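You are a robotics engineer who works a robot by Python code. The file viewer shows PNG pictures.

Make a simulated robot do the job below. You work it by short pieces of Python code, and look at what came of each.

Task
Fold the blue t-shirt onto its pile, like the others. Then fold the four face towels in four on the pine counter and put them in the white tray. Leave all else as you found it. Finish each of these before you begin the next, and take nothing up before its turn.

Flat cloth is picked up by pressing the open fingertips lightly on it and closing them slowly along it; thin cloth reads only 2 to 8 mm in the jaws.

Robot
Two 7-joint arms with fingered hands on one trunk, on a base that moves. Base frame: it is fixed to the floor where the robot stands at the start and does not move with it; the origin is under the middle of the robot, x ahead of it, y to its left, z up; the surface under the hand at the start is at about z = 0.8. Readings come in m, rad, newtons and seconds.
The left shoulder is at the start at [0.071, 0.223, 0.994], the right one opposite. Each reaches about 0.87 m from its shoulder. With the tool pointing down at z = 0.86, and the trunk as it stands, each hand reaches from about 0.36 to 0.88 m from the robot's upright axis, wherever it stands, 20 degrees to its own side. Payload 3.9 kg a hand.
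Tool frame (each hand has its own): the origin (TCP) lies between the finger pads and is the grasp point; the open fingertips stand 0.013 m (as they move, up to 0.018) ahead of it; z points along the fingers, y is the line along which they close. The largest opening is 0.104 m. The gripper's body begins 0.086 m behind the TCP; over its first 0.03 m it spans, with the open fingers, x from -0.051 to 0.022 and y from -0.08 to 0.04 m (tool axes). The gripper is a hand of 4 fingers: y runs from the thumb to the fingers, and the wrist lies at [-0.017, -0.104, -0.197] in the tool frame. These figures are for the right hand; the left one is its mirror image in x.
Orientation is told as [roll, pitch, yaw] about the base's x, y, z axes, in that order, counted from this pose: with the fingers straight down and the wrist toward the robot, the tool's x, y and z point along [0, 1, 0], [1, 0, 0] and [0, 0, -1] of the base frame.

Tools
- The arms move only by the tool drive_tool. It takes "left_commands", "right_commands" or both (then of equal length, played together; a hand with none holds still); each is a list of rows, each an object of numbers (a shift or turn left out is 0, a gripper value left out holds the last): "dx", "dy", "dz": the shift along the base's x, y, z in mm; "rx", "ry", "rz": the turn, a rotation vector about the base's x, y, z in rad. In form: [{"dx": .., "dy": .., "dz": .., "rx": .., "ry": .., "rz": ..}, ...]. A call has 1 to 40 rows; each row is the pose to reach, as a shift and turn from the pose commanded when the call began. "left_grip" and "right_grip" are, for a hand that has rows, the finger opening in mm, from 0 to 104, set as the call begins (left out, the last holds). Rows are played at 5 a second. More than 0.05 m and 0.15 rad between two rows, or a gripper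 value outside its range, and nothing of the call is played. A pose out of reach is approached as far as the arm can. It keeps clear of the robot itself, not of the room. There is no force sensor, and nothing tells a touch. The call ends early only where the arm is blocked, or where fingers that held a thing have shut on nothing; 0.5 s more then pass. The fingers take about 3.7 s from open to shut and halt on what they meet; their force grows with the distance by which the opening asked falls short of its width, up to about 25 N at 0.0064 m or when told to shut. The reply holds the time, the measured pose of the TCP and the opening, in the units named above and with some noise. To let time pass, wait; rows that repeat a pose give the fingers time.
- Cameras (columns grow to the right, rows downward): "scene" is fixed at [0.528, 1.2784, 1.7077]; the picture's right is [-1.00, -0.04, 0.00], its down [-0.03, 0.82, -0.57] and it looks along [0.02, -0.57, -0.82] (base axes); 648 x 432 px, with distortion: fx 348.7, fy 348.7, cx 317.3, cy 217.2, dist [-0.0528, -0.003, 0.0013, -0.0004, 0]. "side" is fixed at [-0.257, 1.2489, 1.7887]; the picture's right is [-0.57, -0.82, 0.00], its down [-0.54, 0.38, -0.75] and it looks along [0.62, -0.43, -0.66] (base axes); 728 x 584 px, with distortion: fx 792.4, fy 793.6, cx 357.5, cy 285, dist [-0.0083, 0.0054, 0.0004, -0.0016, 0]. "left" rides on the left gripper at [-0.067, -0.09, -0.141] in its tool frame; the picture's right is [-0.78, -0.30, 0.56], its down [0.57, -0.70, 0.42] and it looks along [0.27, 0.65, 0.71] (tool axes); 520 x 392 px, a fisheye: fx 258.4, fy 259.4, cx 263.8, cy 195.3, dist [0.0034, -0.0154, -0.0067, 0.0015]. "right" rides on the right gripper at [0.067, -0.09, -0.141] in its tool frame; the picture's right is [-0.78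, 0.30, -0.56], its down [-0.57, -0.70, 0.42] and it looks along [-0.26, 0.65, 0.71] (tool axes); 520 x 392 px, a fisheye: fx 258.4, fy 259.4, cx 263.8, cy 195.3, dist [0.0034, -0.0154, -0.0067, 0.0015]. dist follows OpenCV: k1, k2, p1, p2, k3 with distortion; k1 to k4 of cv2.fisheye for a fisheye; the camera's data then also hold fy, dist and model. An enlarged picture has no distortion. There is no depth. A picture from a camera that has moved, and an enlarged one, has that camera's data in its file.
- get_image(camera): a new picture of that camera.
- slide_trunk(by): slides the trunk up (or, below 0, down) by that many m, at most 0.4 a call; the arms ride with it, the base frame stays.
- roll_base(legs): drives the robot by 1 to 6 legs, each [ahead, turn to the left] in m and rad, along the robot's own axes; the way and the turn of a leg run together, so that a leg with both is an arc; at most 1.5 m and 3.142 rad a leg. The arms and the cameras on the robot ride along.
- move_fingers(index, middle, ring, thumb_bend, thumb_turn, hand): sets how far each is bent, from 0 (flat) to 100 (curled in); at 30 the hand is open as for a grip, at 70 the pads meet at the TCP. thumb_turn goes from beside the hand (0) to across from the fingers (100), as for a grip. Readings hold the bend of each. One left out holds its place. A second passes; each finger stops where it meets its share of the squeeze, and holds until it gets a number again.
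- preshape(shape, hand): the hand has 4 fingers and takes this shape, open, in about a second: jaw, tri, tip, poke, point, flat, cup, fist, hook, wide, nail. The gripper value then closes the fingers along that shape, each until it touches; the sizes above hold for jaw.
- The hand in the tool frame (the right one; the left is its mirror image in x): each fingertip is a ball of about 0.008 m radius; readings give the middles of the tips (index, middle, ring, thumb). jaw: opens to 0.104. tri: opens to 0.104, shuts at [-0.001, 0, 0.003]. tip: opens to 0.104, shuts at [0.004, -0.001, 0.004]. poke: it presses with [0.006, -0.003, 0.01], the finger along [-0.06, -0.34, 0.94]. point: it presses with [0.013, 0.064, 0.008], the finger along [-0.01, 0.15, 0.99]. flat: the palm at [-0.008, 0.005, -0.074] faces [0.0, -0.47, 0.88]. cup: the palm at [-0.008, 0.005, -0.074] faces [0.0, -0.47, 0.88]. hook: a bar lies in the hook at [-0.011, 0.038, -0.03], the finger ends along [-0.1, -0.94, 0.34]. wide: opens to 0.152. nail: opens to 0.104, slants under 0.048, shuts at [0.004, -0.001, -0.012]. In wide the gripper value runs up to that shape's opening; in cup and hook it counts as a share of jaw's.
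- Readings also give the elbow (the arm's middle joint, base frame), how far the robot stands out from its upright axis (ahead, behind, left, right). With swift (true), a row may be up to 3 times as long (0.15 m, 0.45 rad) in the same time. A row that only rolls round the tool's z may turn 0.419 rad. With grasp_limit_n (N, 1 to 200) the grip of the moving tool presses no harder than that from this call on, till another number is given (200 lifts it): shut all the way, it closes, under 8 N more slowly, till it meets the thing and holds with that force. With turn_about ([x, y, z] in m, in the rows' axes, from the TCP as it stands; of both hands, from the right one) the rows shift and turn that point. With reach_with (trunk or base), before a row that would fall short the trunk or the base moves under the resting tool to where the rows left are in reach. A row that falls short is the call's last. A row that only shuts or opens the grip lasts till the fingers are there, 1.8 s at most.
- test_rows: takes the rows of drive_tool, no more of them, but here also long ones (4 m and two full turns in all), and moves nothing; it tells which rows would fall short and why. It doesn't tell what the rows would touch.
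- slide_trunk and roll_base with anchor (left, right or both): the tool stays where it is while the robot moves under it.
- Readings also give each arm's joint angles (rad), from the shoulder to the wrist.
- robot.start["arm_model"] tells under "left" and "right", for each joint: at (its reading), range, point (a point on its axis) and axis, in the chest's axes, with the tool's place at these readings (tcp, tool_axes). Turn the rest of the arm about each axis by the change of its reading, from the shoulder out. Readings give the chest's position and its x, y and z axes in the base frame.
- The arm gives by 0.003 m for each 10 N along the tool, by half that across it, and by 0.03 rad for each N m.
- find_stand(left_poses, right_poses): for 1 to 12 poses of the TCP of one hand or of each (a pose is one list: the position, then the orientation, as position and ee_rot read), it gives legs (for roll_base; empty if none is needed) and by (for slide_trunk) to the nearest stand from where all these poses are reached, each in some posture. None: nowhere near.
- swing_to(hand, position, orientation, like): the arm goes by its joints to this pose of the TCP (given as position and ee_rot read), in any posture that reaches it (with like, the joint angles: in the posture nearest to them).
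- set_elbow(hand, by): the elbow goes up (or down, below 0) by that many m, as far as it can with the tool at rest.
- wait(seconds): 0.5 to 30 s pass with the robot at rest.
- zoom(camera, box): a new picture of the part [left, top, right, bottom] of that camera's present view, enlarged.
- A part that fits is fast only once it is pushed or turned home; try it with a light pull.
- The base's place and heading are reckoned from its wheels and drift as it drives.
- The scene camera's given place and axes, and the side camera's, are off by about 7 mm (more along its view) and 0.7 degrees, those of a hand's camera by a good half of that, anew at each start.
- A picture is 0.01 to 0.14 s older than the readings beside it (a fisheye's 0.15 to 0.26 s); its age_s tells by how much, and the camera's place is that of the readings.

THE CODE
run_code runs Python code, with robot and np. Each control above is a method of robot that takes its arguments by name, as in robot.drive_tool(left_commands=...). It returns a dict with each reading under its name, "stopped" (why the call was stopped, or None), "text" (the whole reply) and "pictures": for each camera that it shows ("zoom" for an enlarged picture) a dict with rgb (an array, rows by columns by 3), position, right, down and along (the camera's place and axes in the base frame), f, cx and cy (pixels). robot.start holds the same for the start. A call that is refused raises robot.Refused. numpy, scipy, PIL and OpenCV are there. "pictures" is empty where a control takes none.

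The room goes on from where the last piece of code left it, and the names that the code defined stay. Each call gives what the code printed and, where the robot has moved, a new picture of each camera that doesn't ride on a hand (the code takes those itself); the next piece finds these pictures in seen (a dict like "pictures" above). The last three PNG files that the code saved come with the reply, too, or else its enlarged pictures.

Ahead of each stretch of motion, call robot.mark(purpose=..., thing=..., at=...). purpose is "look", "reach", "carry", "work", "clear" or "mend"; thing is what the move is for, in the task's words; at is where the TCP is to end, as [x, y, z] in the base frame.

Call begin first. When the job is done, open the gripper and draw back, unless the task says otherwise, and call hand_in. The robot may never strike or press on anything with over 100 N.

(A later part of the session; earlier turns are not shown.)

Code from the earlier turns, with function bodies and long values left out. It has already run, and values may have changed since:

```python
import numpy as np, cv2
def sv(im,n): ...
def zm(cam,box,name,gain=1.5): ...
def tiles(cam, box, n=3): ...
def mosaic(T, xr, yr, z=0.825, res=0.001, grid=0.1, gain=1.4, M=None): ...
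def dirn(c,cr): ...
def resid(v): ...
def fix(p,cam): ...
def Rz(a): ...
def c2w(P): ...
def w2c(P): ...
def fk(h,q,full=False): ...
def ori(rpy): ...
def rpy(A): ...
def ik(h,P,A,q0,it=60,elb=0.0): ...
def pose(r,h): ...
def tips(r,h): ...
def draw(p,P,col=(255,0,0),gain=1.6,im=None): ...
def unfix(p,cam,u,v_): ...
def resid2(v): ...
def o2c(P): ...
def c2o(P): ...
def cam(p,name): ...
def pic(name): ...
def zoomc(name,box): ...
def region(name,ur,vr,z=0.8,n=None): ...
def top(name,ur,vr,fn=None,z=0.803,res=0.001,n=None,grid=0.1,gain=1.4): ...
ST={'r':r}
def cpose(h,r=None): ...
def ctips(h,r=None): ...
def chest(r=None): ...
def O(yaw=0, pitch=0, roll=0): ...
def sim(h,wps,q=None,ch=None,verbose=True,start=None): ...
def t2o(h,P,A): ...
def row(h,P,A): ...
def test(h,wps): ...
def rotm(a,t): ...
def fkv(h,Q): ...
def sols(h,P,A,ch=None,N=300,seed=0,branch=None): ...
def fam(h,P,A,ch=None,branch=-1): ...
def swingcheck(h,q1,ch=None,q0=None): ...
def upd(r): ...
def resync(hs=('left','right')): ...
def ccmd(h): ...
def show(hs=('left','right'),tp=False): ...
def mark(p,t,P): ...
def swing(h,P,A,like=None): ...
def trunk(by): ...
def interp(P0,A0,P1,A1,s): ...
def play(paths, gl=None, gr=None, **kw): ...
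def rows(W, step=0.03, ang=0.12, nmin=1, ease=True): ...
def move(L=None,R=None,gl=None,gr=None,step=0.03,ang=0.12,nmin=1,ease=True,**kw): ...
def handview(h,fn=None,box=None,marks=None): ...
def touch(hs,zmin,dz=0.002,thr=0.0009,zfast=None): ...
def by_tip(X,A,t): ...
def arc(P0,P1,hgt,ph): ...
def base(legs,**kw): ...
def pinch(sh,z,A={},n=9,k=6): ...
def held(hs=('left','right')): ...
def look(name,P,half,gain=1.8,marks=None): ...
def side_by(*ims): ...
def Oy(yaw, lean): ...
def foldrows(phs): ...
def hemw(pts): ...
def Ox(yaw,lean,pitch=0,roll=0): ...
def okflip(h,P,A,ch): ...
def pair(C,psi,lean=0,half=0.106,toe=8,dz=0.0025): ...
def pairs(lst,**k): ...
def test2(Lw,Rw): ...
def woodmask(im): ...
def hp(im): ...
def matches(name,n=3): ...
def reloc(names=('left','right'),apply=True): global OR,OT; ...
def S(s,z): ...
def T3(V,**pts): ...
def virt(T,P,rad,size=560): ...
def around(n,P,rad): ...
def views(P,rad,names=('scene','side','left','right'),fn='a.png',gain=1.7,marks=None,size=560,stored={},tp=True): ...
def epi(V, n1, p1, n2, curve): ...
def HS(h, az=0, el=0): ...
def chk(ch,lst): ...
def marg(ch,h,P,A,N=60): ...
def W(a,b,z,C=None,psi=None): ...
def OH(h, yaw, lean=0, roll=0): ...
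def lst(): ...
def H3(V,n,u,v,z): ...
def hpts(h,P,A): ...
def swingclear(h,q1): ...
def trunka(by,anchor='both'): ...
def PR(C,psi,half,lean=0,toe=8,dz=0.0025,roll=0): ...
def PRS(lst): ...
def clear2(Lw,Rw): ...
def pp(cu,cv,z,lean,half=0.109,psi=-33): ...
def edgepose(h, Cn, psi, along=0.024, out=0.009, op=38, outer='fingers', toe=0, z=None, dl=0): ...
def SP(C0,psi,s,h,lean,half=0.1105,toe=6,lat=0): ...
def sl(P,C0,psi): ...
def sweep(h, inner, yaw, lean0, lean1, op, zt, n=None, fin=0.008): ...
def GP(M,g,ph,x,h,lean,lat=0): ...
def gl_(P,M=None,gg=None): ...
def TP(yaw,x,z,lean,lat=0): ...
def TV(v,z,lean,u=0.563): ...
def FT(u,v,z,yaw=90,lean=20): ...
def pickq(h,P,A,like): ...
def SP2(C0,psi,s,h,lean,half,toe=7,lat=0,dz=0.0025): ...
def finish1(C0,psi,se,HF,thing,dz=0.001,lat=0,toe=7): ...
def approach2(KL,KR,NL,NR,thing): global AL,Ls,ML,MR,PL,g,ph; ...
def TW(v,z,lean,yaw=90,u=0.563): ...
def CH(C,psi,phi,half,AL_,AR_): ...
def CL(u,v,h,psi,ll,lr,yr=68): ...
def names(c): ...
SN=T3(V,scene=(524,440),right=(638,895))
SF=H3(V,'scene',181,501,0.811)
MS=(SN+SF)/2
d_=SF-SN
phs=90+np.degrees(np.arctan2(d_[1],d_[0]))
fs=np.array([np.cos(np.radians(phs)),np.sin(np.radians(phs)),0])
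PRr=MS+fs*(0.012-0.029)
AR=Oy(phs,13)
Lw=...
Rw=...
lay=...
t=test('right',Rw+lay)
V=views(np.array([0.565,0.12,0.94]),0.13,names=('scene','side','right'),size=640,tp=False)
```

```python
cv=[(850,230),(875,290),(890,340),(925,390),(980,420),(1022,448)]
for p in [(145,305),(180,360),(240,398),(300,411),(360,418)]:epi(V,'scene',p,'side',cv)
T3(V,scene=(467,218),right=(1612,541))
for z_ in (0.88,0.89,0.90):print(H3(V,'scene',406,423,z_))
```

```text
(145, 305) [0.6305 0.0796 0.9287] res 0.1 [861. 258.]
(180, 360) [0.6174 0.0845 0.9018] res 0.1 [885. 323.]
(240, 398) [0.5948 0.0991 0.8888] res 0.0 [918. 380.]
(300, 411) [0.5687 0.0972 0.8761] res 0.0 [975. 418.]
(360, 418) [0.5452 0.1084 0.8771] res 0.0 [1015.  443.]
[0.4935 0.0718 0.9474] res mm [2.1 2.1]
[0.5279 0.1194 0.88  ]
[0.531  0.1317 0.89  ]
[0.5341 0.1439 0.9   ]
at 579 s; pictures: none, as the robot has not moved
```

```python
lay=[TW(*x,u=0.562) for x in [(0.101,1.012,20,96),(0.108,0.992,20,97),(0.14,0.968,19,95),(0.178,0.94,16,92),(0.203,0.913,13,90),(0.212,0.896,10,90)]]
t=test('right',lay)
if 'every row' in t['text']:move(R=lay,step=0.016)
held(['right']);show(['right'])
V=views(np.array([0.565,0.17,0.87]),0.115,names=('scene','side','right'),size=640,tp=False)
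```

```text
right every row is in reach
right fingertips at the last pose, as now bent (base frame): [[0.543, 0.338, 0.891], [0.561, 0.341, 0.889], [0.579, 0.345, 0.894], [0.557, 0.317, 0.895]]
right gap 0.0 thumb to index, middle mm [24.1 24.6] [69.0, 70.0, 71.0, 63.0, 100.0] (empty 12.7, 15.0)
right t 582.1 [0.5618 0.2128 0.8961] err mm [-0.2  0.8  0.1] rot [-0.003 -0.002 -0.002] gap 0.0 [69.0, 70.0, 71.0, 63.0, 100.0] q [1.489, 2.093, -2.14, 1.873, 2.32, -0.953, -1.773]
at 582 s; pictures: scene, side, a.png
```

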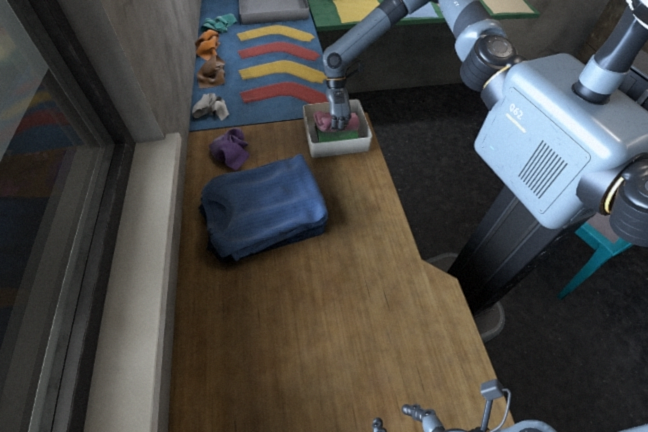

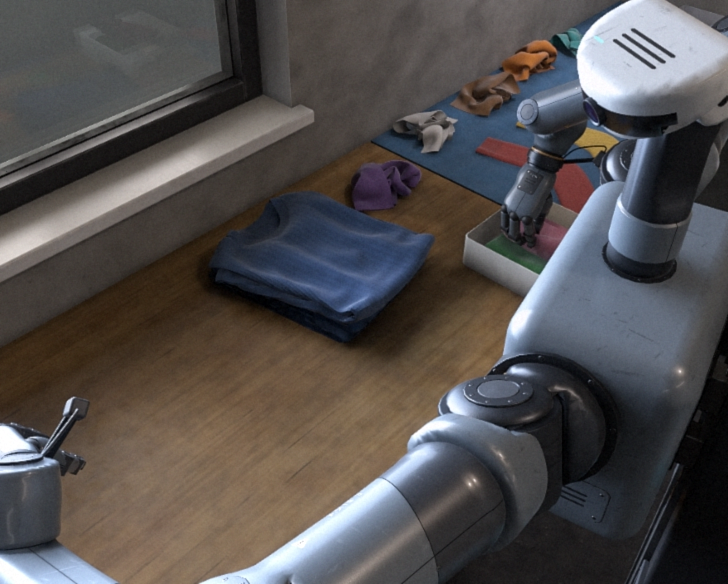

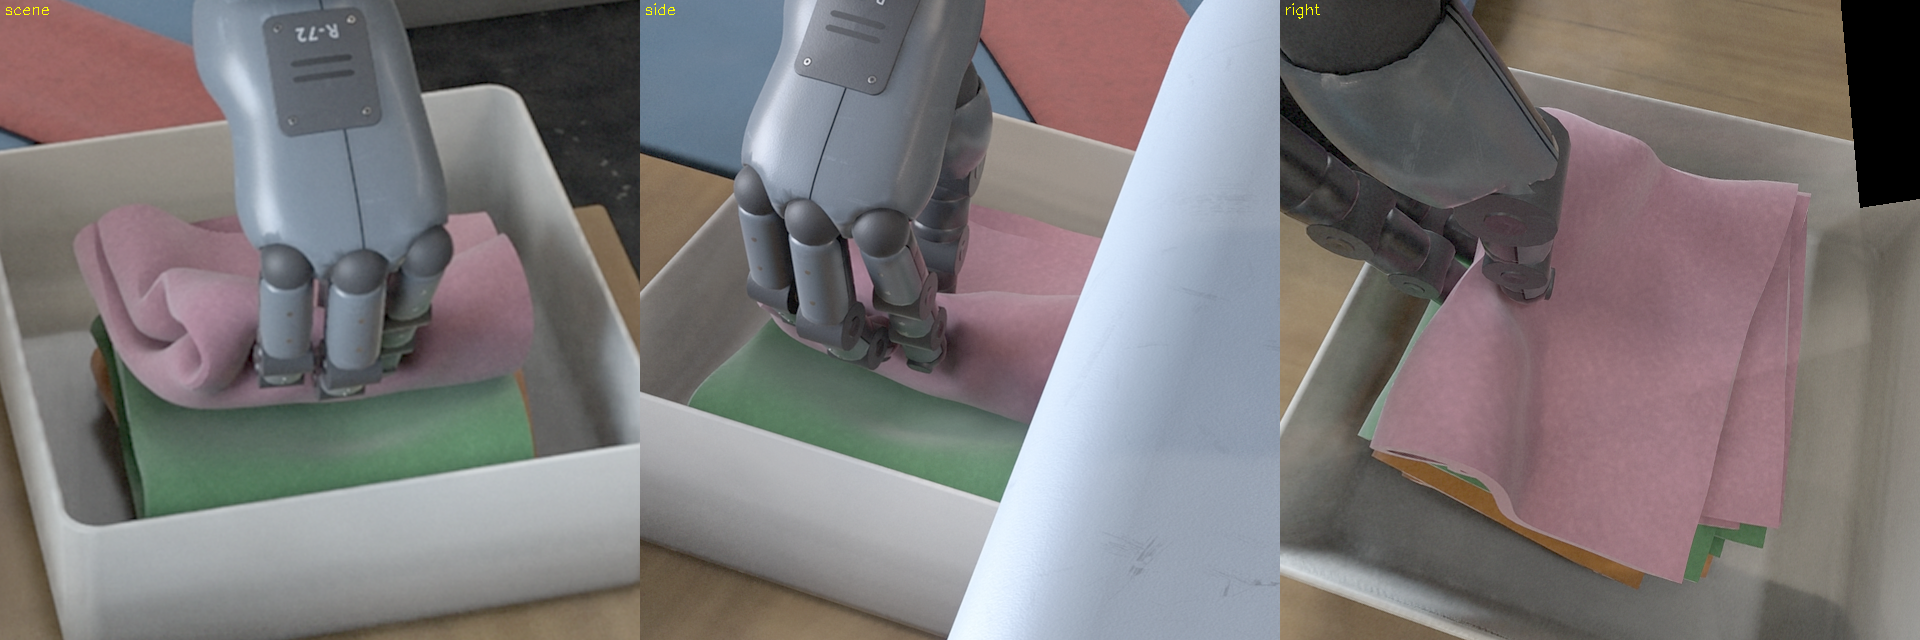

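```python
Rw=[TW(*x,u=0.562) for x in [(0.213,0.895,10,90),(0.215,0.894,10,90),(0.217,0.894,10,90),(0.219,0.895,10,90),(0.221,0.897,10,90)]]
mark('clear','pink face towel',TW(0.23,0.99,14,u=0.585)[0])
play({'right':Rw},gr=38)
print(ST['r']['right_finger_gap'])
if ST['r']['right_finger_gap']>0.03:
    move(R=[TW(0.226,0.915,10,90,u=0.562),TW(0.23,0.94,11,88,u=0.566),TW(0.225,0.995,14,80,u=0.59)],step=0.02)
show(['right'])
V=views(np.array([0.565,0.16,0.87]),0.12,names=('scene','side','right'),size=640,tp=False)
```

```text
0.0391
right t 585.6 [0.5906 0.2266 0.9948] err mm [ 0.6  1.6 -0.2] rot [ 0. -0.  0.] gap 0.0391 [55.0, 56.0, 56.0, 54.0, 100.0] q [1.55, 2.25, -1.89, 2.012, 2.157, -1.131, -1.346]
at 586 s; pictures: scene, side, a.png
```

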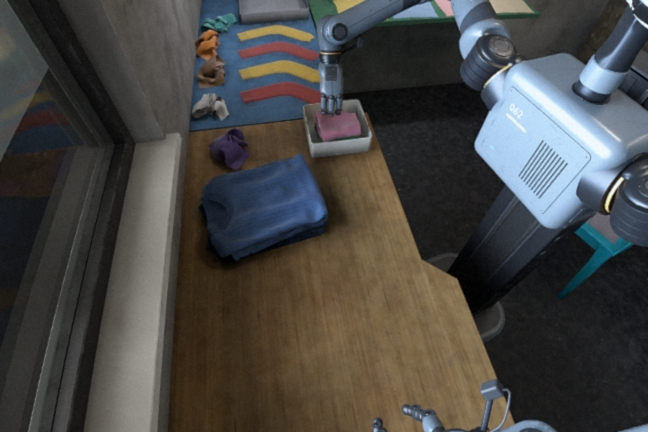

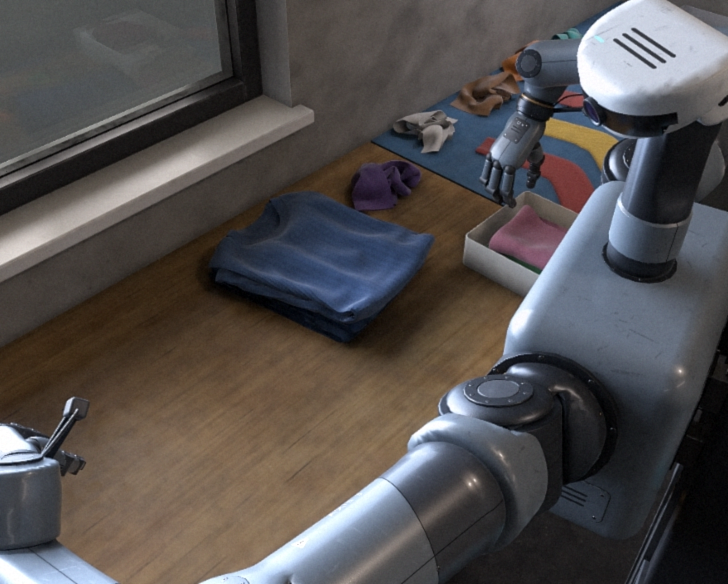

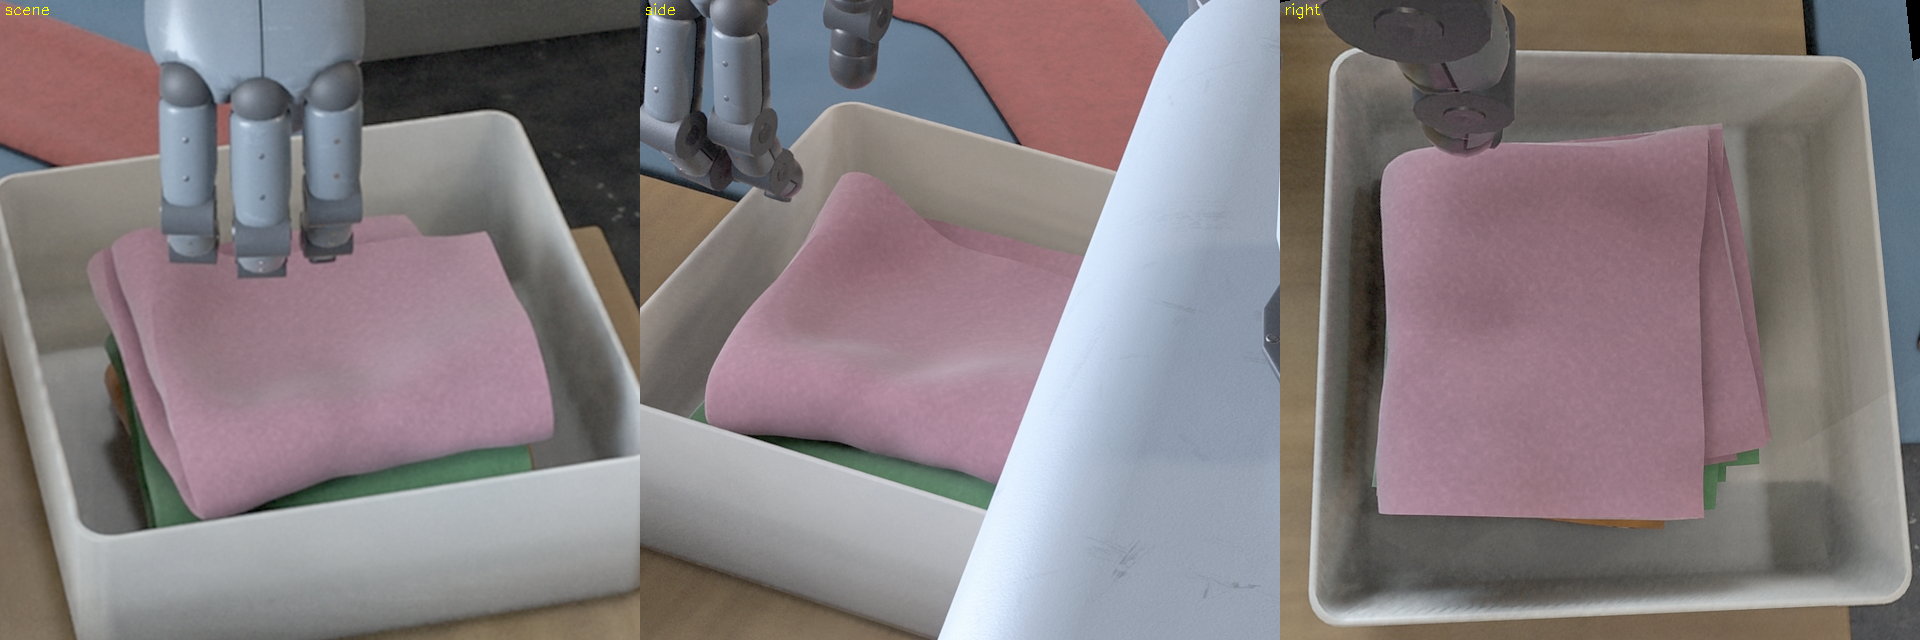

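```python
T3(V,scene=(486,233),right=(1704,518))
T3(V,scene=(404,216),right=(1770,440))
T3(V,scene=(553,435),right=(1379,513))
T3(V,scene=(200,517),side=(707,412))
T3(V,scene=(125,235),side=(850,174),right=(1708,128))
for p in [(1450,515),(1550,518),(1630,519)]:epi(V,'right',p,'scene',[(486,233),(505,270),(535,320),(548,370),(553,435)])
V=views(np.array([0.95,0.18,0.82]),0.125,names=('scene','side','right'),size=640,tp=False,gain=2.0)
```

```text
[0.4917 0.1237 0.8707] res mm [0.6 0.6]
[0.5184 0.0957 0.8624] res mm [1.6 1.6]
[0.4963 0.239  0.8677] res mm [0.1 0.1]
[0.6278 0.2437 0.8608] res mm [1.6 1.6]
[0.6317 0.1213 0.8925] res mm [0.3 0.3 0.6]
(1450, 515) [0.4971 0.2109 0.9001] res 0.1 [534. 318.]
(1550, 518) [0.4947 0.1793 0.888 ] res 0.1 [516. 289.]
(1630, 519) [0.4931 0.1515 0.879 ] res 0.0 [500. 261.]
at 586 s; pictures: a.png
```

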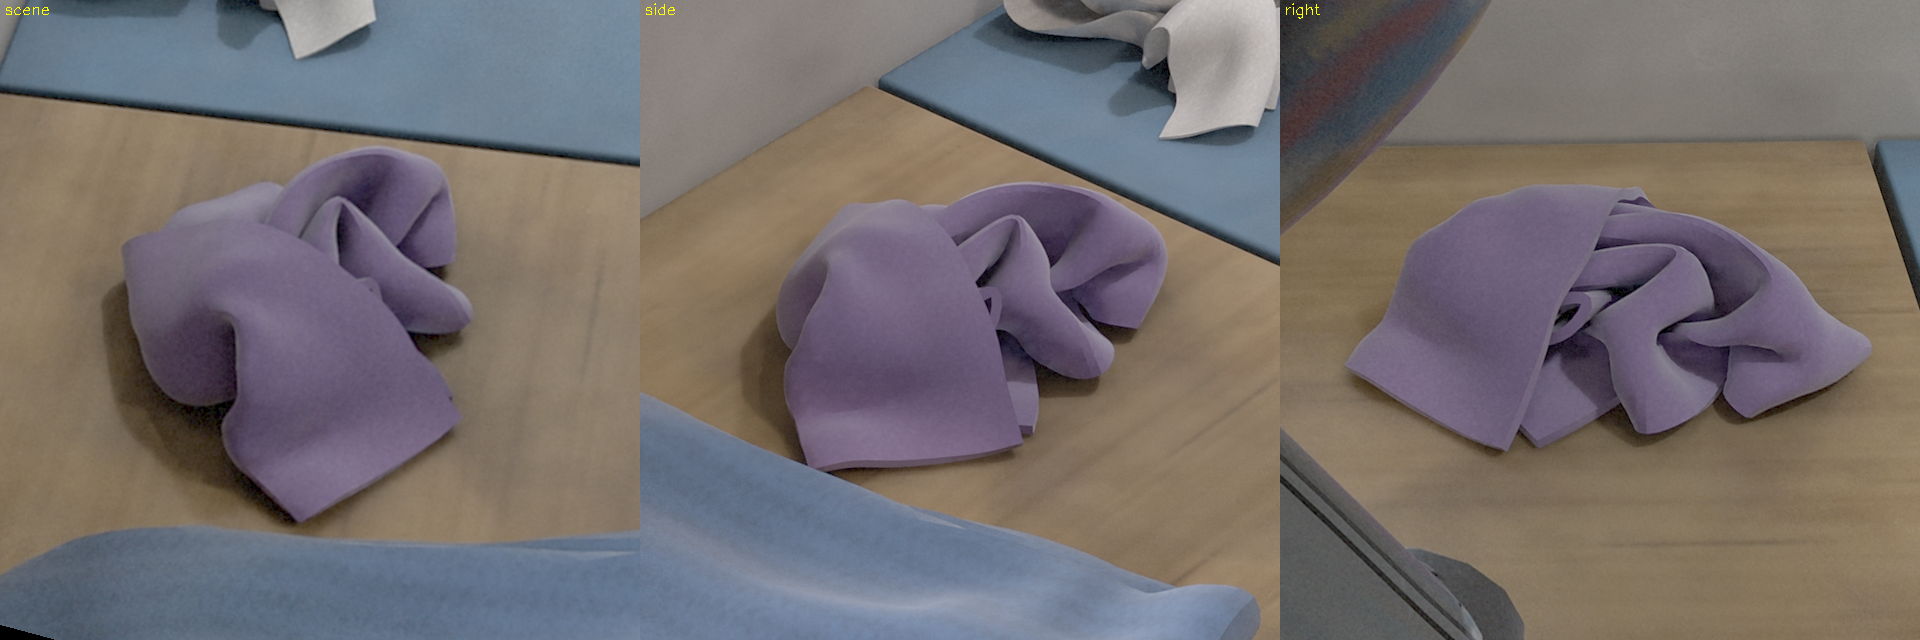

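```python
Pa=T3(V,scene=(460,419),side=(1022,442),right=(1507,446))
Pb=T3(V,side=(1034,429),right=(1538,441))
Pf=T3(V,scene=(297,519),side=(813,467),right=(1347,364))
cv=[(1022,442),(1010,390),(998,340),(980,288),(962,255),(940,222)]
for p in [(1520,420),(1535,380),(1550,335),(1570,290),(1595,240)]:epi(V,'right',p,'side',cv)
V=views(np.array([0.915,0.215,0.82]),0.06,names=('scene','side','right'),size=640,tp=False,gain=2.2)
for yw in (-40,-20,0,20,45,60):print(yw,[round(float(marg(chest(),'right',np.array([0.905,0.215,0.82]),Oy(yw,ln))),2) for ln in (-10,0,10,25)])
```

```text
[0.8895 0.2142 0.8086] res mm [0.3 0.4 0.2]
[0.8932 0.2032 0.8071] res mm [0.5 0.5]
[0.9402 0.2777 0.8078] res mm [1.8 0.8 1.3]
(1520, 420) [0.8968 0.2095 0.8151] res 0.2 [1016.  414.]
(1535, 380) [0.906 0.204 0.826] res 0.0 [1006.  375.]
(1550, 335) [0.9165 0.1985 0.8387] res 0.2 [995. 331.]
(1570, 290) [0.9303 0.1912 0.8489] res 0.2 [980. 288.]
(1595, 240) [0.9516 0.1819 0.8563] res 0.1 [954. 243.]
-40 [1.06, 0.96, 0.7, -1.0]
-20 [1.04, 0.96, 0.64, -1.0]
0 [1.0, 0.84, -1.0, -1.0]
20 [0.57, -1.0, -1.0, -1.0]
45 [-1.0, -1.0, -1.0, -1.0]
60 [-1.0, -1.0, -1.0, -1.0]
at 586 s; pictures: a.png
```

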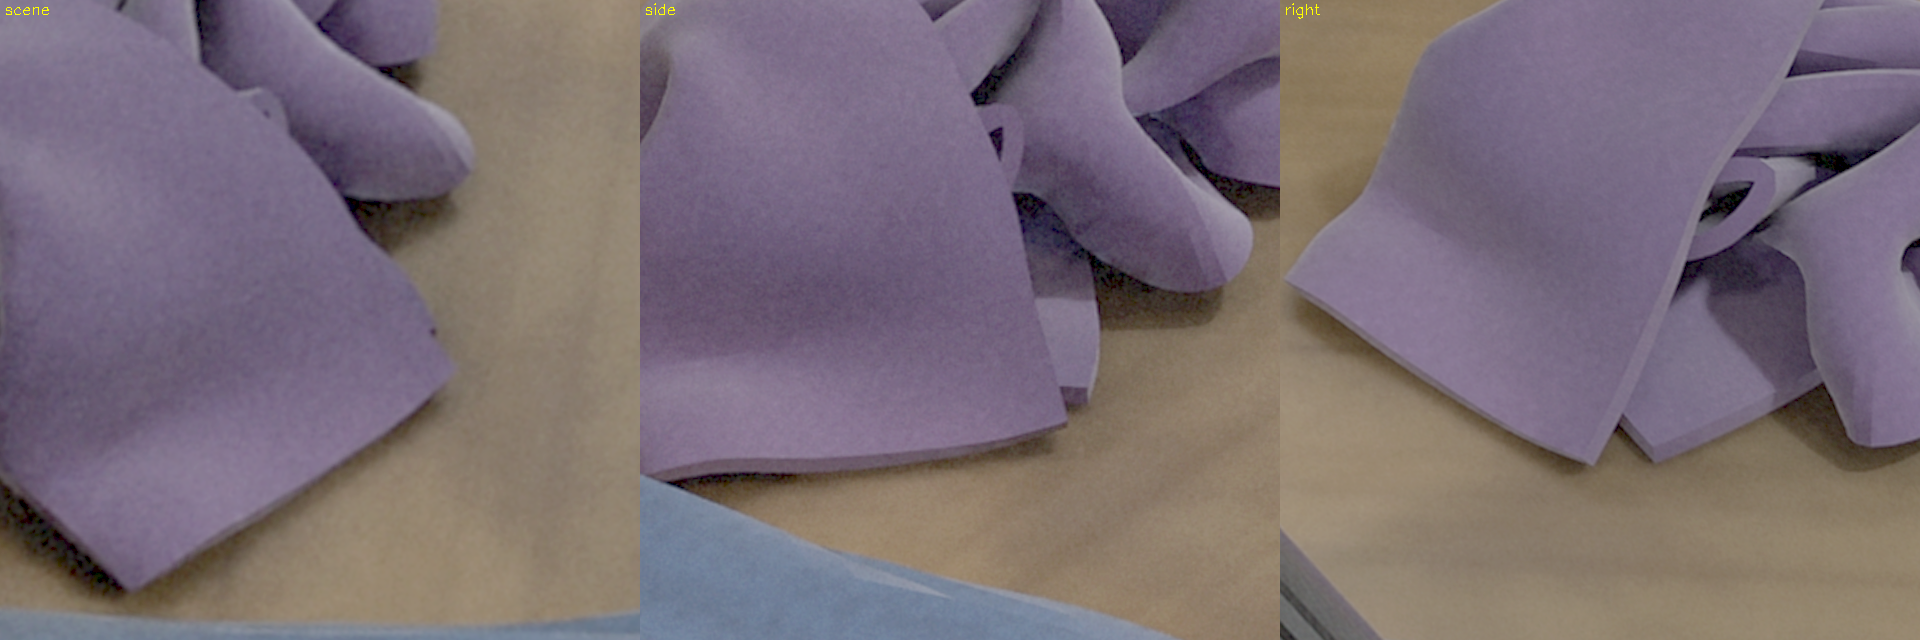

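```python
e1=(Pf-Pa);e1[2]=0;e1/=np.linalg.norm(e1);n1=np.array([e1[1],-e1[0],0])
Xt=Pa+0.026*e1-0.011*n1;Xt[2]=0.8135
Aq=Oy(-28,-18);Pq,_=by_tip(Xt,Aq,(0,-0.0245,0.003));print(Pq)
print(np.round(hpts('right',Pq,Aq),3))
Pa2=Pq+[-0.01,0,0.13]
fam('right',Pa2,Oy(-24,-12))
qw=pickq('right',Pa2,Oy(-24,-12),np.array([1.2,1.5,-1.6,1.2,0.8,-0.4,1.2]))
```

```text
[0.9169 0.2309 0.8239]
[[0.942 0.217 0.833]
 [0.892 0.244 0.815]
 [0.928 0.191 0.833]
 [0.934 0.222 0.893]
 [0.859 0.262 0.866]
 [0.89  0.245 0.919]
 [0.834 0.351 0.93 ]
 [0.82  0.263 0.939]
 [0.768 0.291 0.979]]
right [0.9069 0.2309 0.9539] 112
     [ 1.5   1.49 -2.24  1.46  0.56 -0.45  1.91] [0.47 0.25 1.31] margin 0.32
     [ 1.14  1.53 -1.75  1.48  0.61 -0.56  1.68] [0.46 0.23 1.28] margin 0.82
     [ 0.86  1.51 -1.36  1.48  0.62 -0.63  1.54] [0.45 0.22 1.25] margin 1.04
     [ 0.5   1.39 -0.82  1.46  0.59 -0.76  1.31] [0.43 0.22 1.2 ] margin 1.06
     [ 0.37  1.26 -0.55  1.44  0.53 -0.84  1.16] [0.42 0.22 1.16] margin 1.08
     [ 0.3   1.06 -0.28  1.41  0.43 -0.94  0.96] [0.42 0.24 1.11] margin 1.07
     [ 0.34  0.69  0.11  1.37  0.19 -1.06  0.59] [0.43 0.31 1.05] margin 0.95
     [ 0.54  0.31  0.56  1.31 -0.14 -1.08  0.18] [0.47 0.41 1.03] margin 0.71
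     [ 0.83  0.09  1.03  1.27 -0.44 -1.   -0.18] [0.51 0.49 1.06] margin 0.49
     [ 1.4   0.1   1.86  1.2  -0.88 -0.72 -0.67] [0.57 0.54 1.19] margin 0.50
     [ 1.46  0.13  1.96  1.19 -0.94 -0.68 -0.73] [0.57 0.54 1.21] margin 0.53
     [ 1.7   0.35  2.4   1.16 -1.19 -0.45 -0.97] [0.58 0.51 1.29] margin 0.17
[ 1.05  1.53 -1.62  1.48  0.62 -0.58  1.63] [0.45 0.23 1.27] [0.779 0.811 0.948]
   tcp [0.59 0.23 0.99] z [-0.  -0.2 -1. ] wrist [0.6  0.17 1.21] elb [0.27 0.19 1.34]
   tcp [0.62 0.19 0.99] z [-0.2 -0.4 -0.9] wrist [0.63 0.17 1.21] elb [0.3  0.19 1.34]
   tcp [0.66 0.16 0.99] z [-0.3 -0.4 -0.9] wrist [0.65 0.17 1.22] elb [0.32 0.19 1.34]
   tcp [0.7  0.15 0.99] z [-0.3 -0.4 -0.8] wrist [0.68 0.18 1.21] elb [0.35 0.19 1.34]
   tcp [0.74 0.14 0.99] z [-0.3 -0.4 -0.9] wrist [0.7  0.19 1.2 ] elb [0.37 0.2  1.33]
   tcp [0.79 0.15 0.99] z [-0.2 -0.4 -0.9] wrist [0.72 0.21 1.19] elb [0.4  0.2  1.32]
   tcp [0.83 0.17 0.98] z [-0.1 -0.3 -0.9] wrist [0.74 0.23 1.17] elb [0.42 0.21 1.31]
   tcp [0.87 0.19 0.97] z [ 0.1 -0.2 -1. ] wrist [0.76 0.25 1.15] elb [0.44 0.22 1.29]
   tcp [0.91 0.23 0.95] z [ 0.2 -0.1 -1. ] wrist [0.77 0.27 1.12] elb [0.45 0.23 1.27]
at 586 s; pictures: none, as the robot has not moved
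```

```python
mark('reach','purple face towel',Pq)
swing('right',Pa2,Oy(-24,-12),qw)
move(R=[(Pq+[-0.002,0,0.035],Aq)],gr=33,step=0.022)
show(['right'],tp=True)
V=views(np.array([0.91,0.23,0.83]),0.07,names=('scene','side','right'),size=640,gain=2.1,marks=[Pa,Xt-[0,0,0.012]])
```

```text
right t 591.9 [0.9155 0.2312 0.8591] err mm [0.5 0.4 0.2] rot [ 0.003 -0.002 -0.   ] gap 0.0319 [57.0, 58.0, 57.0, 58.0, 100.0] q [0.778, 1.302, -1.484, 1.234, 0.19, -0.593, 2.019]
    tips [[0.0087, 0.0237, 0.004], [-0.0107, 0.0246, 0.0041], [-0.0323, 0.0251, 0.0005], [0.0009, -0.0261, 0.0037]] z [0.8626 0.8628 0.8663 0.8475]
at 592 s; pictures: scene, side, a.png
```

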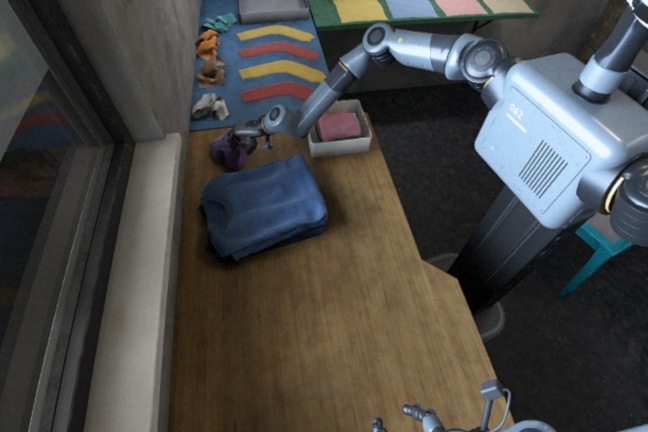

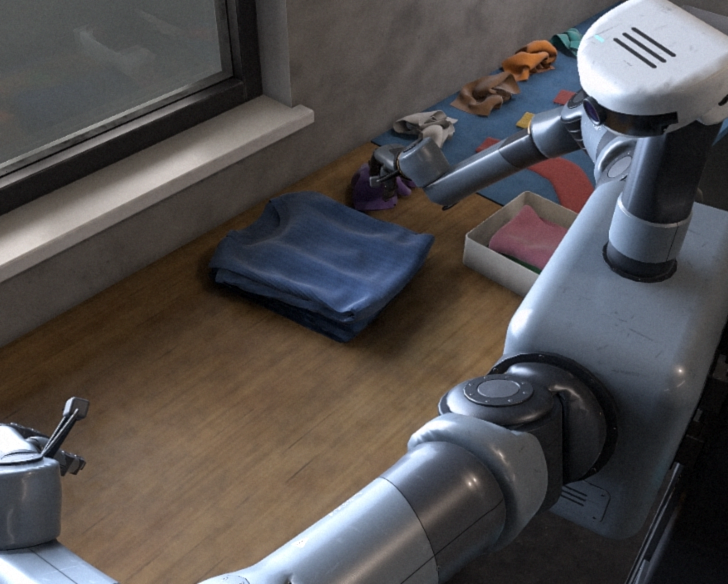

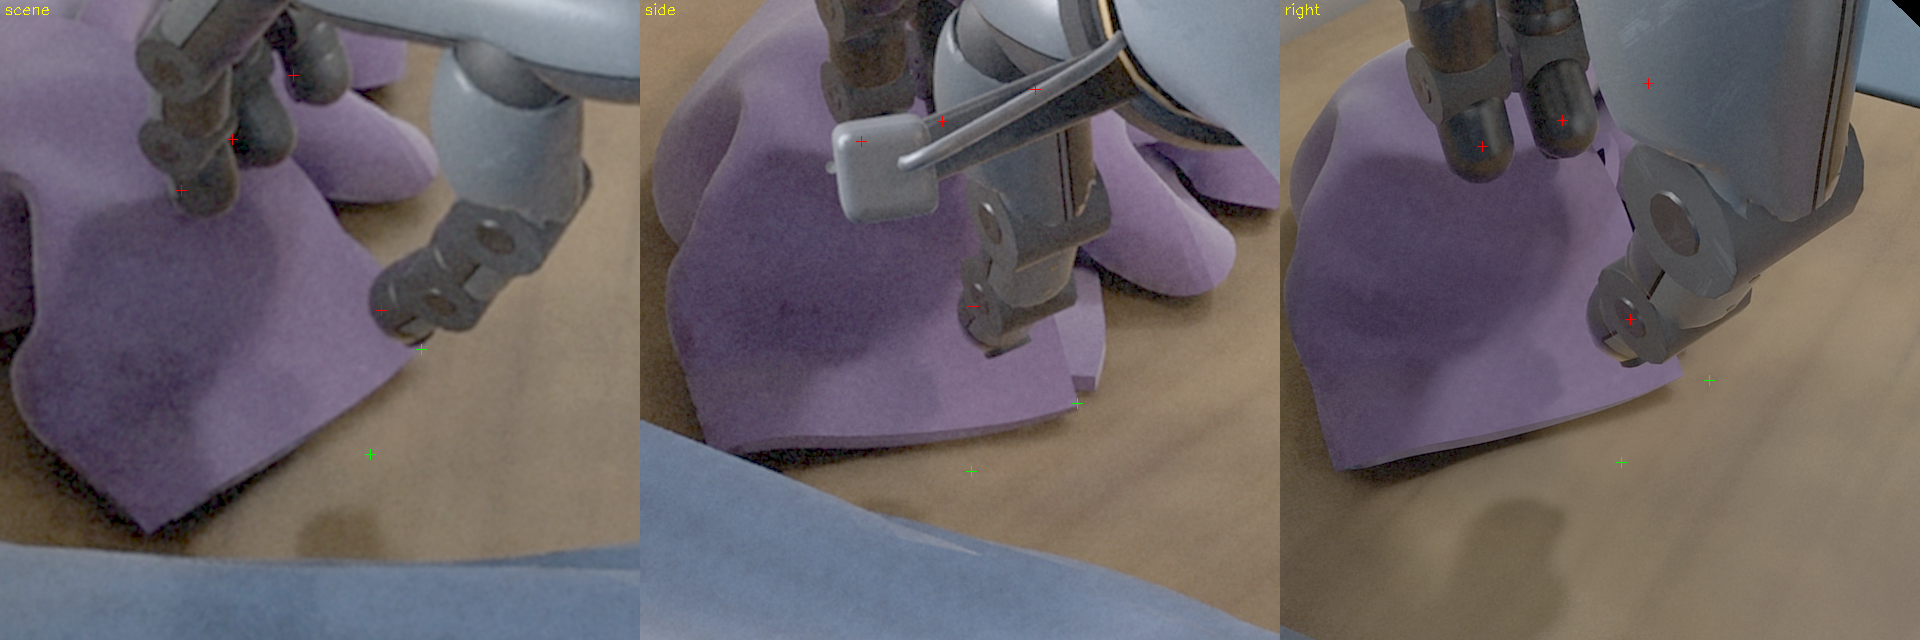

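```python
Pq2=Pq+[0.0045,0.003,0.0]
move(R=[(Pq2+[0,0,0.015],Aq),(Pq2,Aq)],step=0.012)
show(['right'],tp=True)
V=views(np.array([0.915,0.23,0.82]),0.06,names=('scene','right'),size=750,gain=2.2,tp=False)
```

```text
right t 593.3 [0.9217 0.2338 0.8248] err mm [ 0.3 -0.1  0.9] rot [ 0.003 -0.002 -0.   ] gap 0.0321 [57.0, 57.0, 57.0, 58.0, 100.0] q [0.74, 1.187, -1.466, 1.082, 0.134, -0.55, 2.054]
    tips [[0.0087, 0.0237, 0.004], [-0.0107, 0.0246, 0.0041], [-0.0323, 0.0251, 0.0005], [0.0001, -0.026, 0.0025]] z [0.8283 0.8285 0.832  0.8144]
at 593 s; pictures: scene, side, a.png
```

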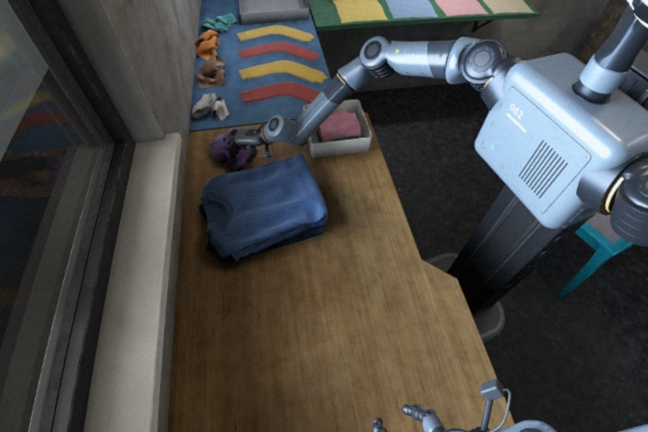

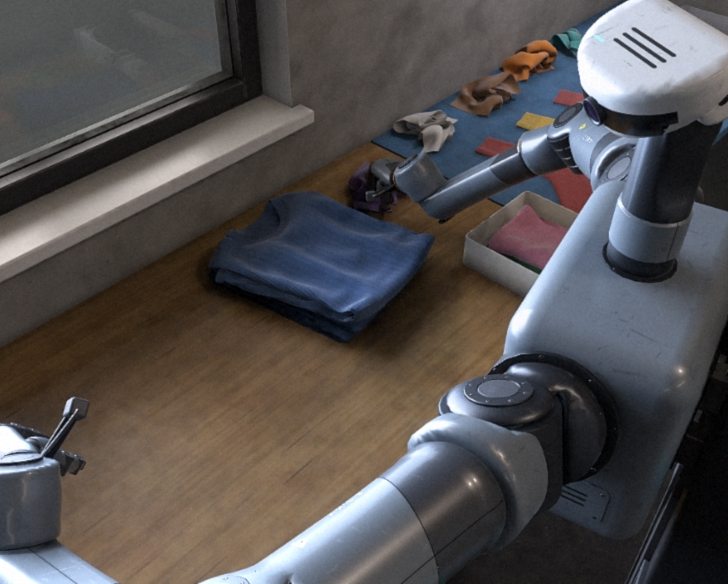

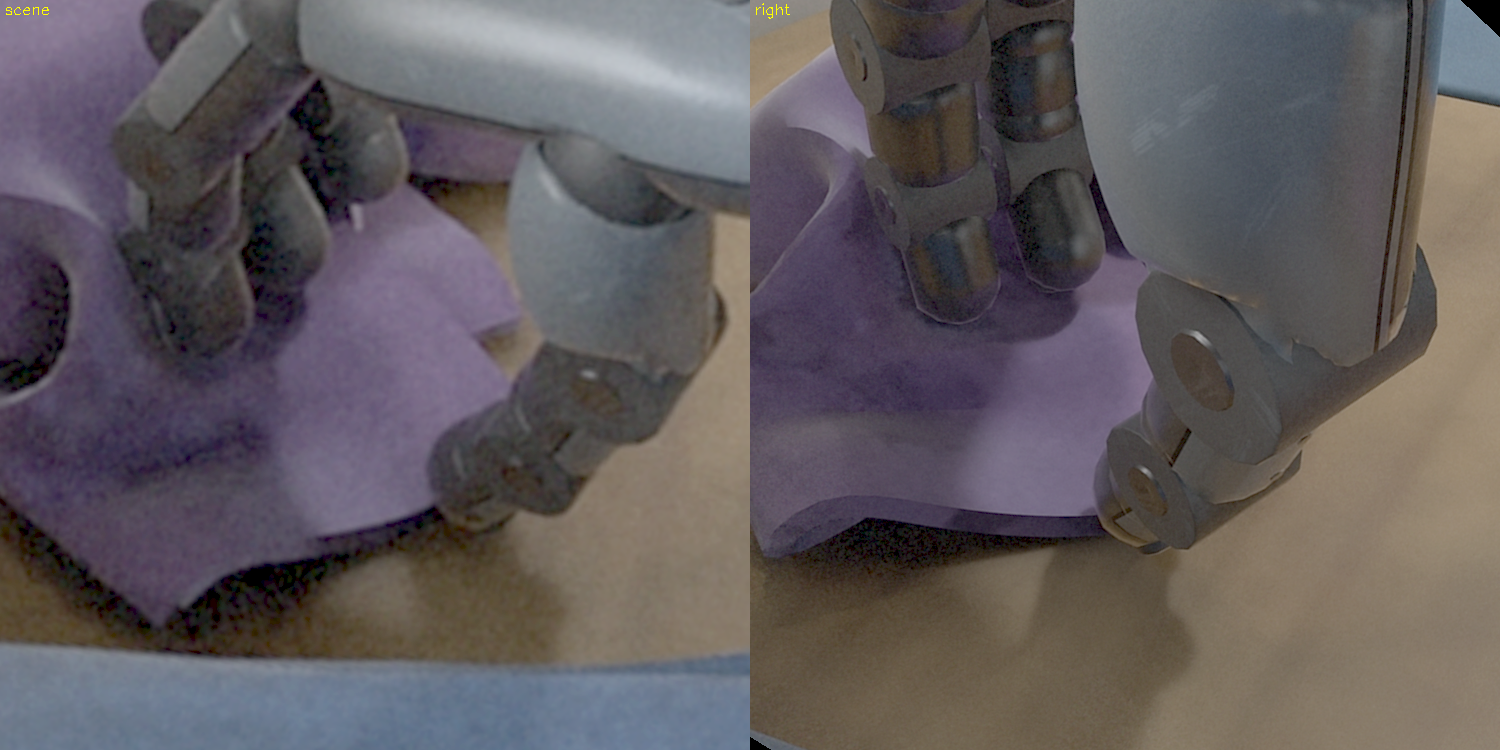

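```python
yh=np.array([np.cos(np.radians(-28)),np.sin(np.radians(-28)),0])
Rw=[(Pq2+yh*0.009*min(1,(i+1)/6)+np.array([0,0,-0.002])*min(1,(i+1)/3),Aq) for i in range(8)]
play({'right':Rw},gr=0)
held(['right']);show(['right'],tp=True)
V=views(np.array([0.92,0.225,0.825]),0.06,names=('scene','right'),size=750,gain=2.2,tp=False)
```

```text
right gap 0.0 thumb to index, middle mm [11.1 10.9] [71.0, 71.0, 72.0, 70.0, 100.0] (empty 12.7, 15.0)
right t 595.3 [0.93   0.2308 0.8237] err mm [0.6 1.1 1.8] rot [ 0.003 -0.002 -0.   ] gap 0.0 [71.0, 71.0, 72.0, 70.0, 100.0] q [0.75, 1.154, -1.468, 1.018, 0.152, -0.52, 2.032]
    tips [[0.0074, 0.0025, 0.0043], [-0.0109, 0.0034, 0.0046], [-0.0289, -0.0001, 0.0001], [-0.0022, -0.0026, 0.0021]] z [0.8204 0.8203 0.8235 0.8209]
at 595 s; pictures: scene, side, a.png
```

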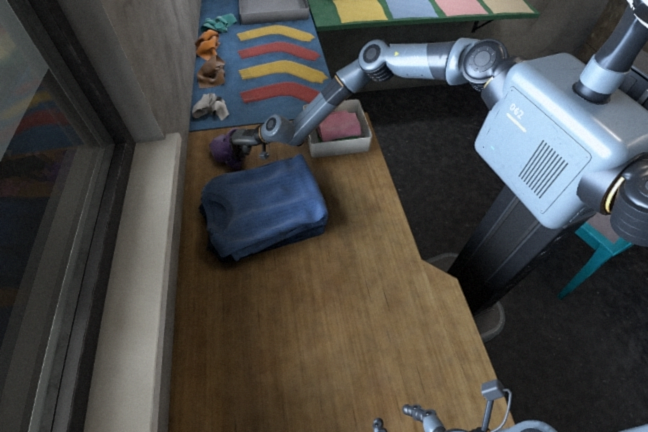

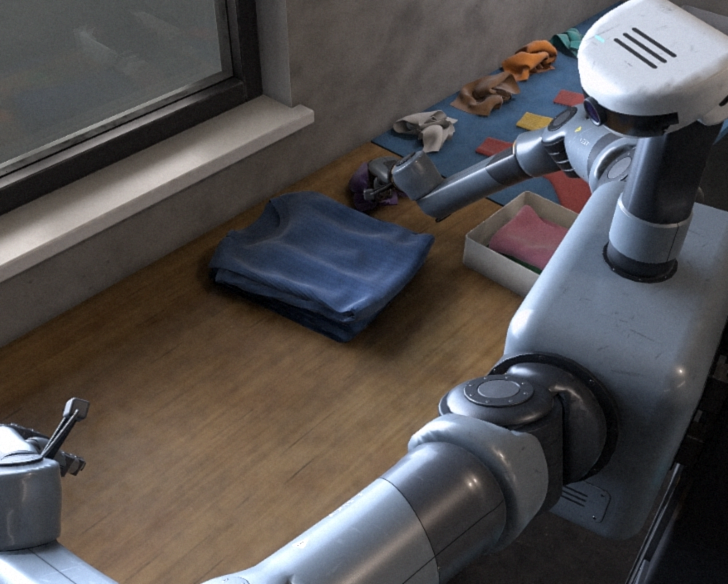

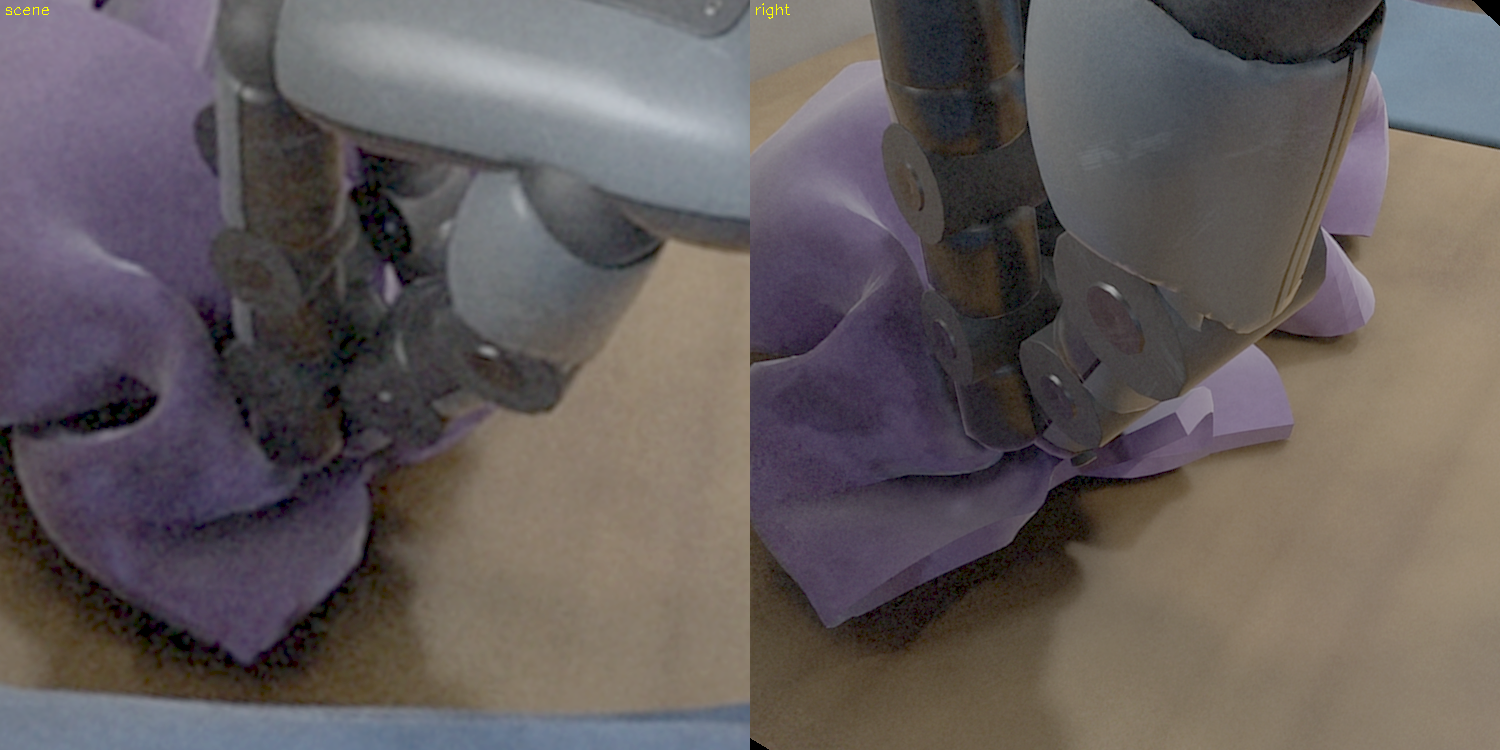

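```python
mark('mend','purple face towel',Pq2+[0,0,0.04])
P0=ccmd('right')[0]
move(R=[(P0+[0,0,0.018],Oy(-28,-16)),(P0+[-0.006,0.002,0.045],Oy(-28,-10))],gr=46,step=0.009)
show(['right'],tp=True)
V=views(np.array([0.92,0.225,0.82]),0.065,names=('scene','side','right'),size=640,gain=2.2,tp=False)
```

```text
right t 597.1 [0.9234 0.2316 0.8676] err mm [ 0.1 -0.   0.7] rot [-0.001 -0.006  0.002] gap 0.0443 [52.0, 52.0, 52.0, 53.0, 100.0] q [0.918, 1.295, -1.583, 1.203, 0.567, -0.546, 1.726]
    tips [[0.0107, 0.0317, 0.0046], [-0.0113, 0.0314, 0.0039], [-0.0317, 0.0312, 0.0003], [0.0, -0.0322, 0.0026]] z [0.8688 0.8694 0.8728 0.8593]
at 597 s; pictures: scene, side, a.png
```

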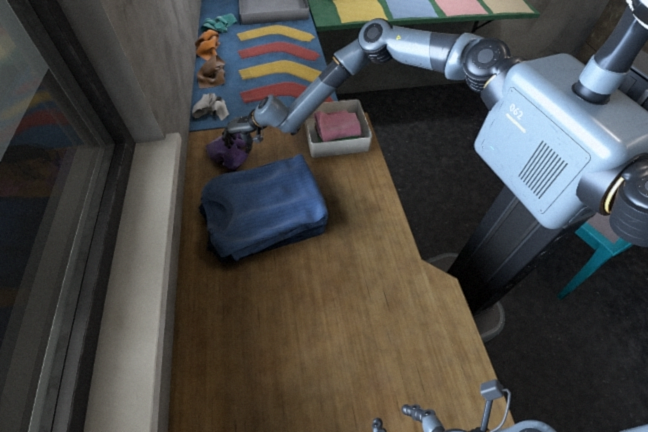

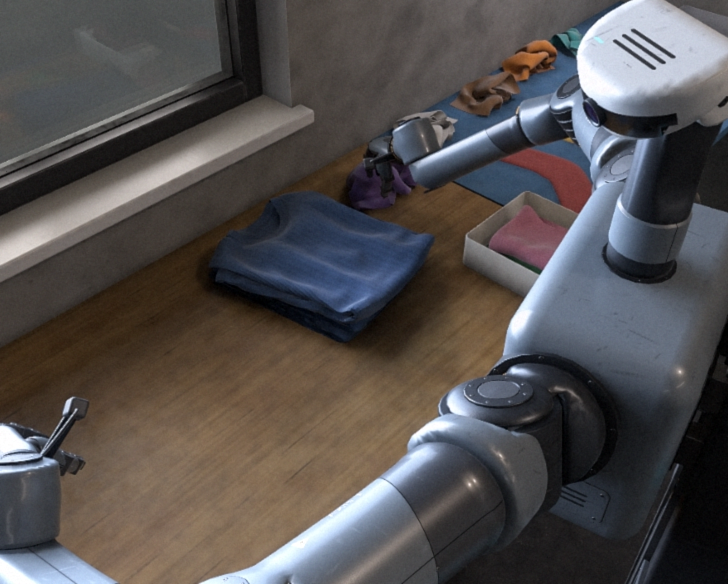

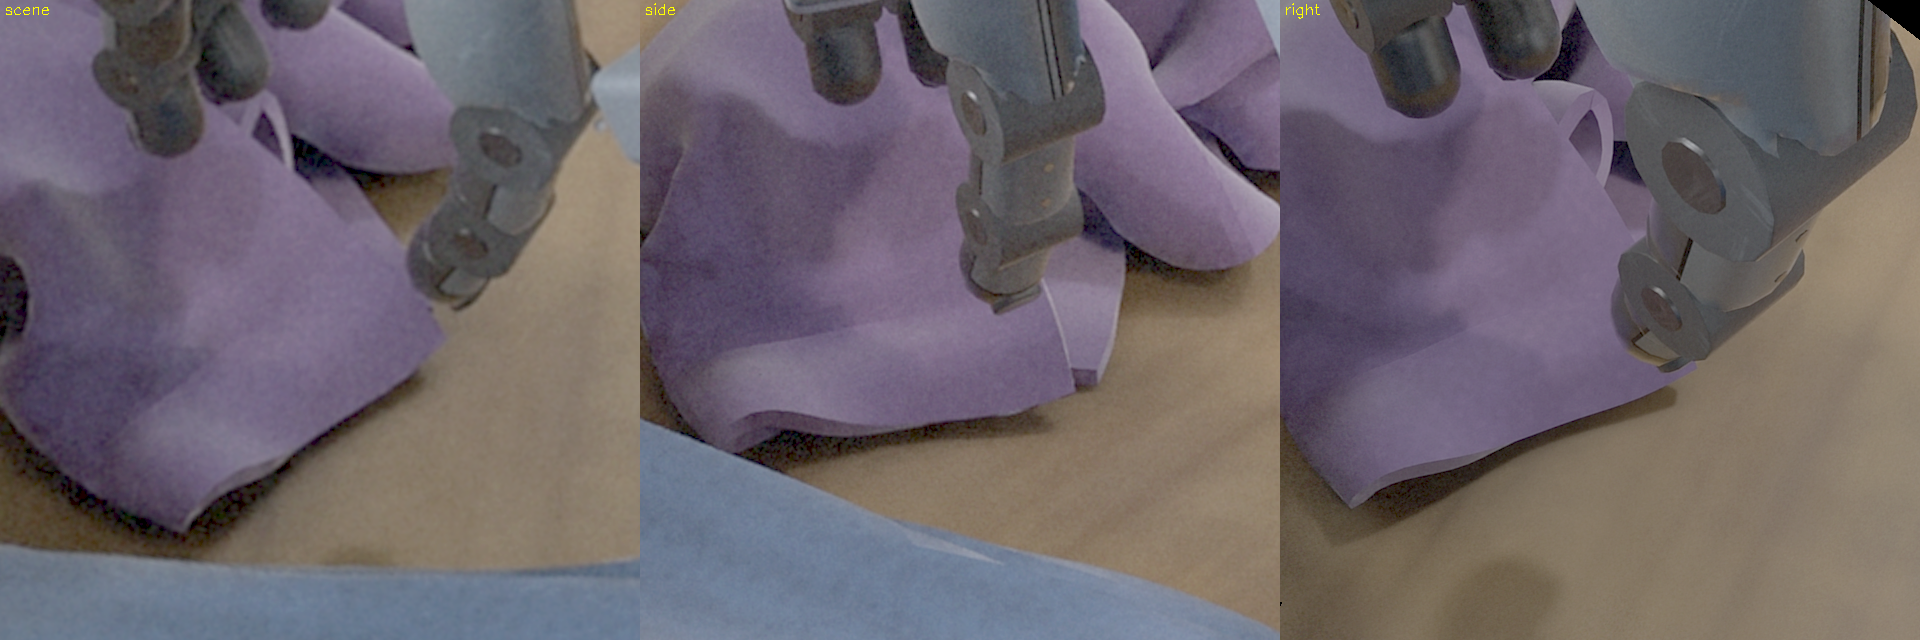

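```python
Pa=T3(V,scene=(444,340),side=(1074,391),right=(1697,368));Pf=T3(V,scene=(183,532),side=(735,455),right=(1353,506))
Pm=epi(V,'scene',(330,428),'side',[(800,425),(860,436),(940,420),(1010,413)])
e1=(Pf-Pa);e1[2]=0;e1/=np.linalg.norm(e1);n1=np.array([e1[1],-e1[0],0]);print(e1,(Pm-Pa)@e1,(Pm-Pa)@n1)
off=np.array([0.0045,0.003,0])
Xt=Pa+0.034*e1+(min(0,(Pm-Pa)@n1)-0.012)*n1+off;Xt[2]=0.8135
yq=-32;Aq=Oy(yq,-11);Pq,_=by_tip(Xt,Aq,(0,-0.032,0.0026));print(Pq)
move(R=[(Pq+[0,0,0.025],Aq),(Pq,Aq)],step=0.012)
show(['right'],tp=True)
V=views(np.array([0.92,0.23,0.82]),0.065,names=('scene','right'),size=750,gain=2.2,tp=False)
```

```text
[0.8974 0.2175 0.8093] res mm [2.1 1.2 3.2]
[0.9402 0.2768 0.8071] res mm [0.7 4.2 4.7]
(330, 428) [0.9156 0.2403 0.8048] res 0.0 [927. 423.]
[0.5851 0.811  0.    ] 0.029163180308659276 0.0014236237228394994
[0.9383 0.2387 0.8222]
right t 598.7 [0.9389 0.2387 0.8237] err mm [ 0.6 -0.1  1.5] rot [-0.001 -0.005  0.004] gap 0.0445 [52.0, 52.0, 52.0, 53.0, 100.0] q [0.873, 1.105, -1.566, 0.972, 0.529, -0.552, 1.791]
    tips [[0.0107, 0.0317, 0.0046], [-0.0113, 0.0314, 0.0039], [-0.0317, 0.0312, 0.0003], [0.0, -0.0322, 0.0026]] z [0.8254 0.826  0.8295 0.8148]
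at 599 s; pictures: scene, side, a.png
```

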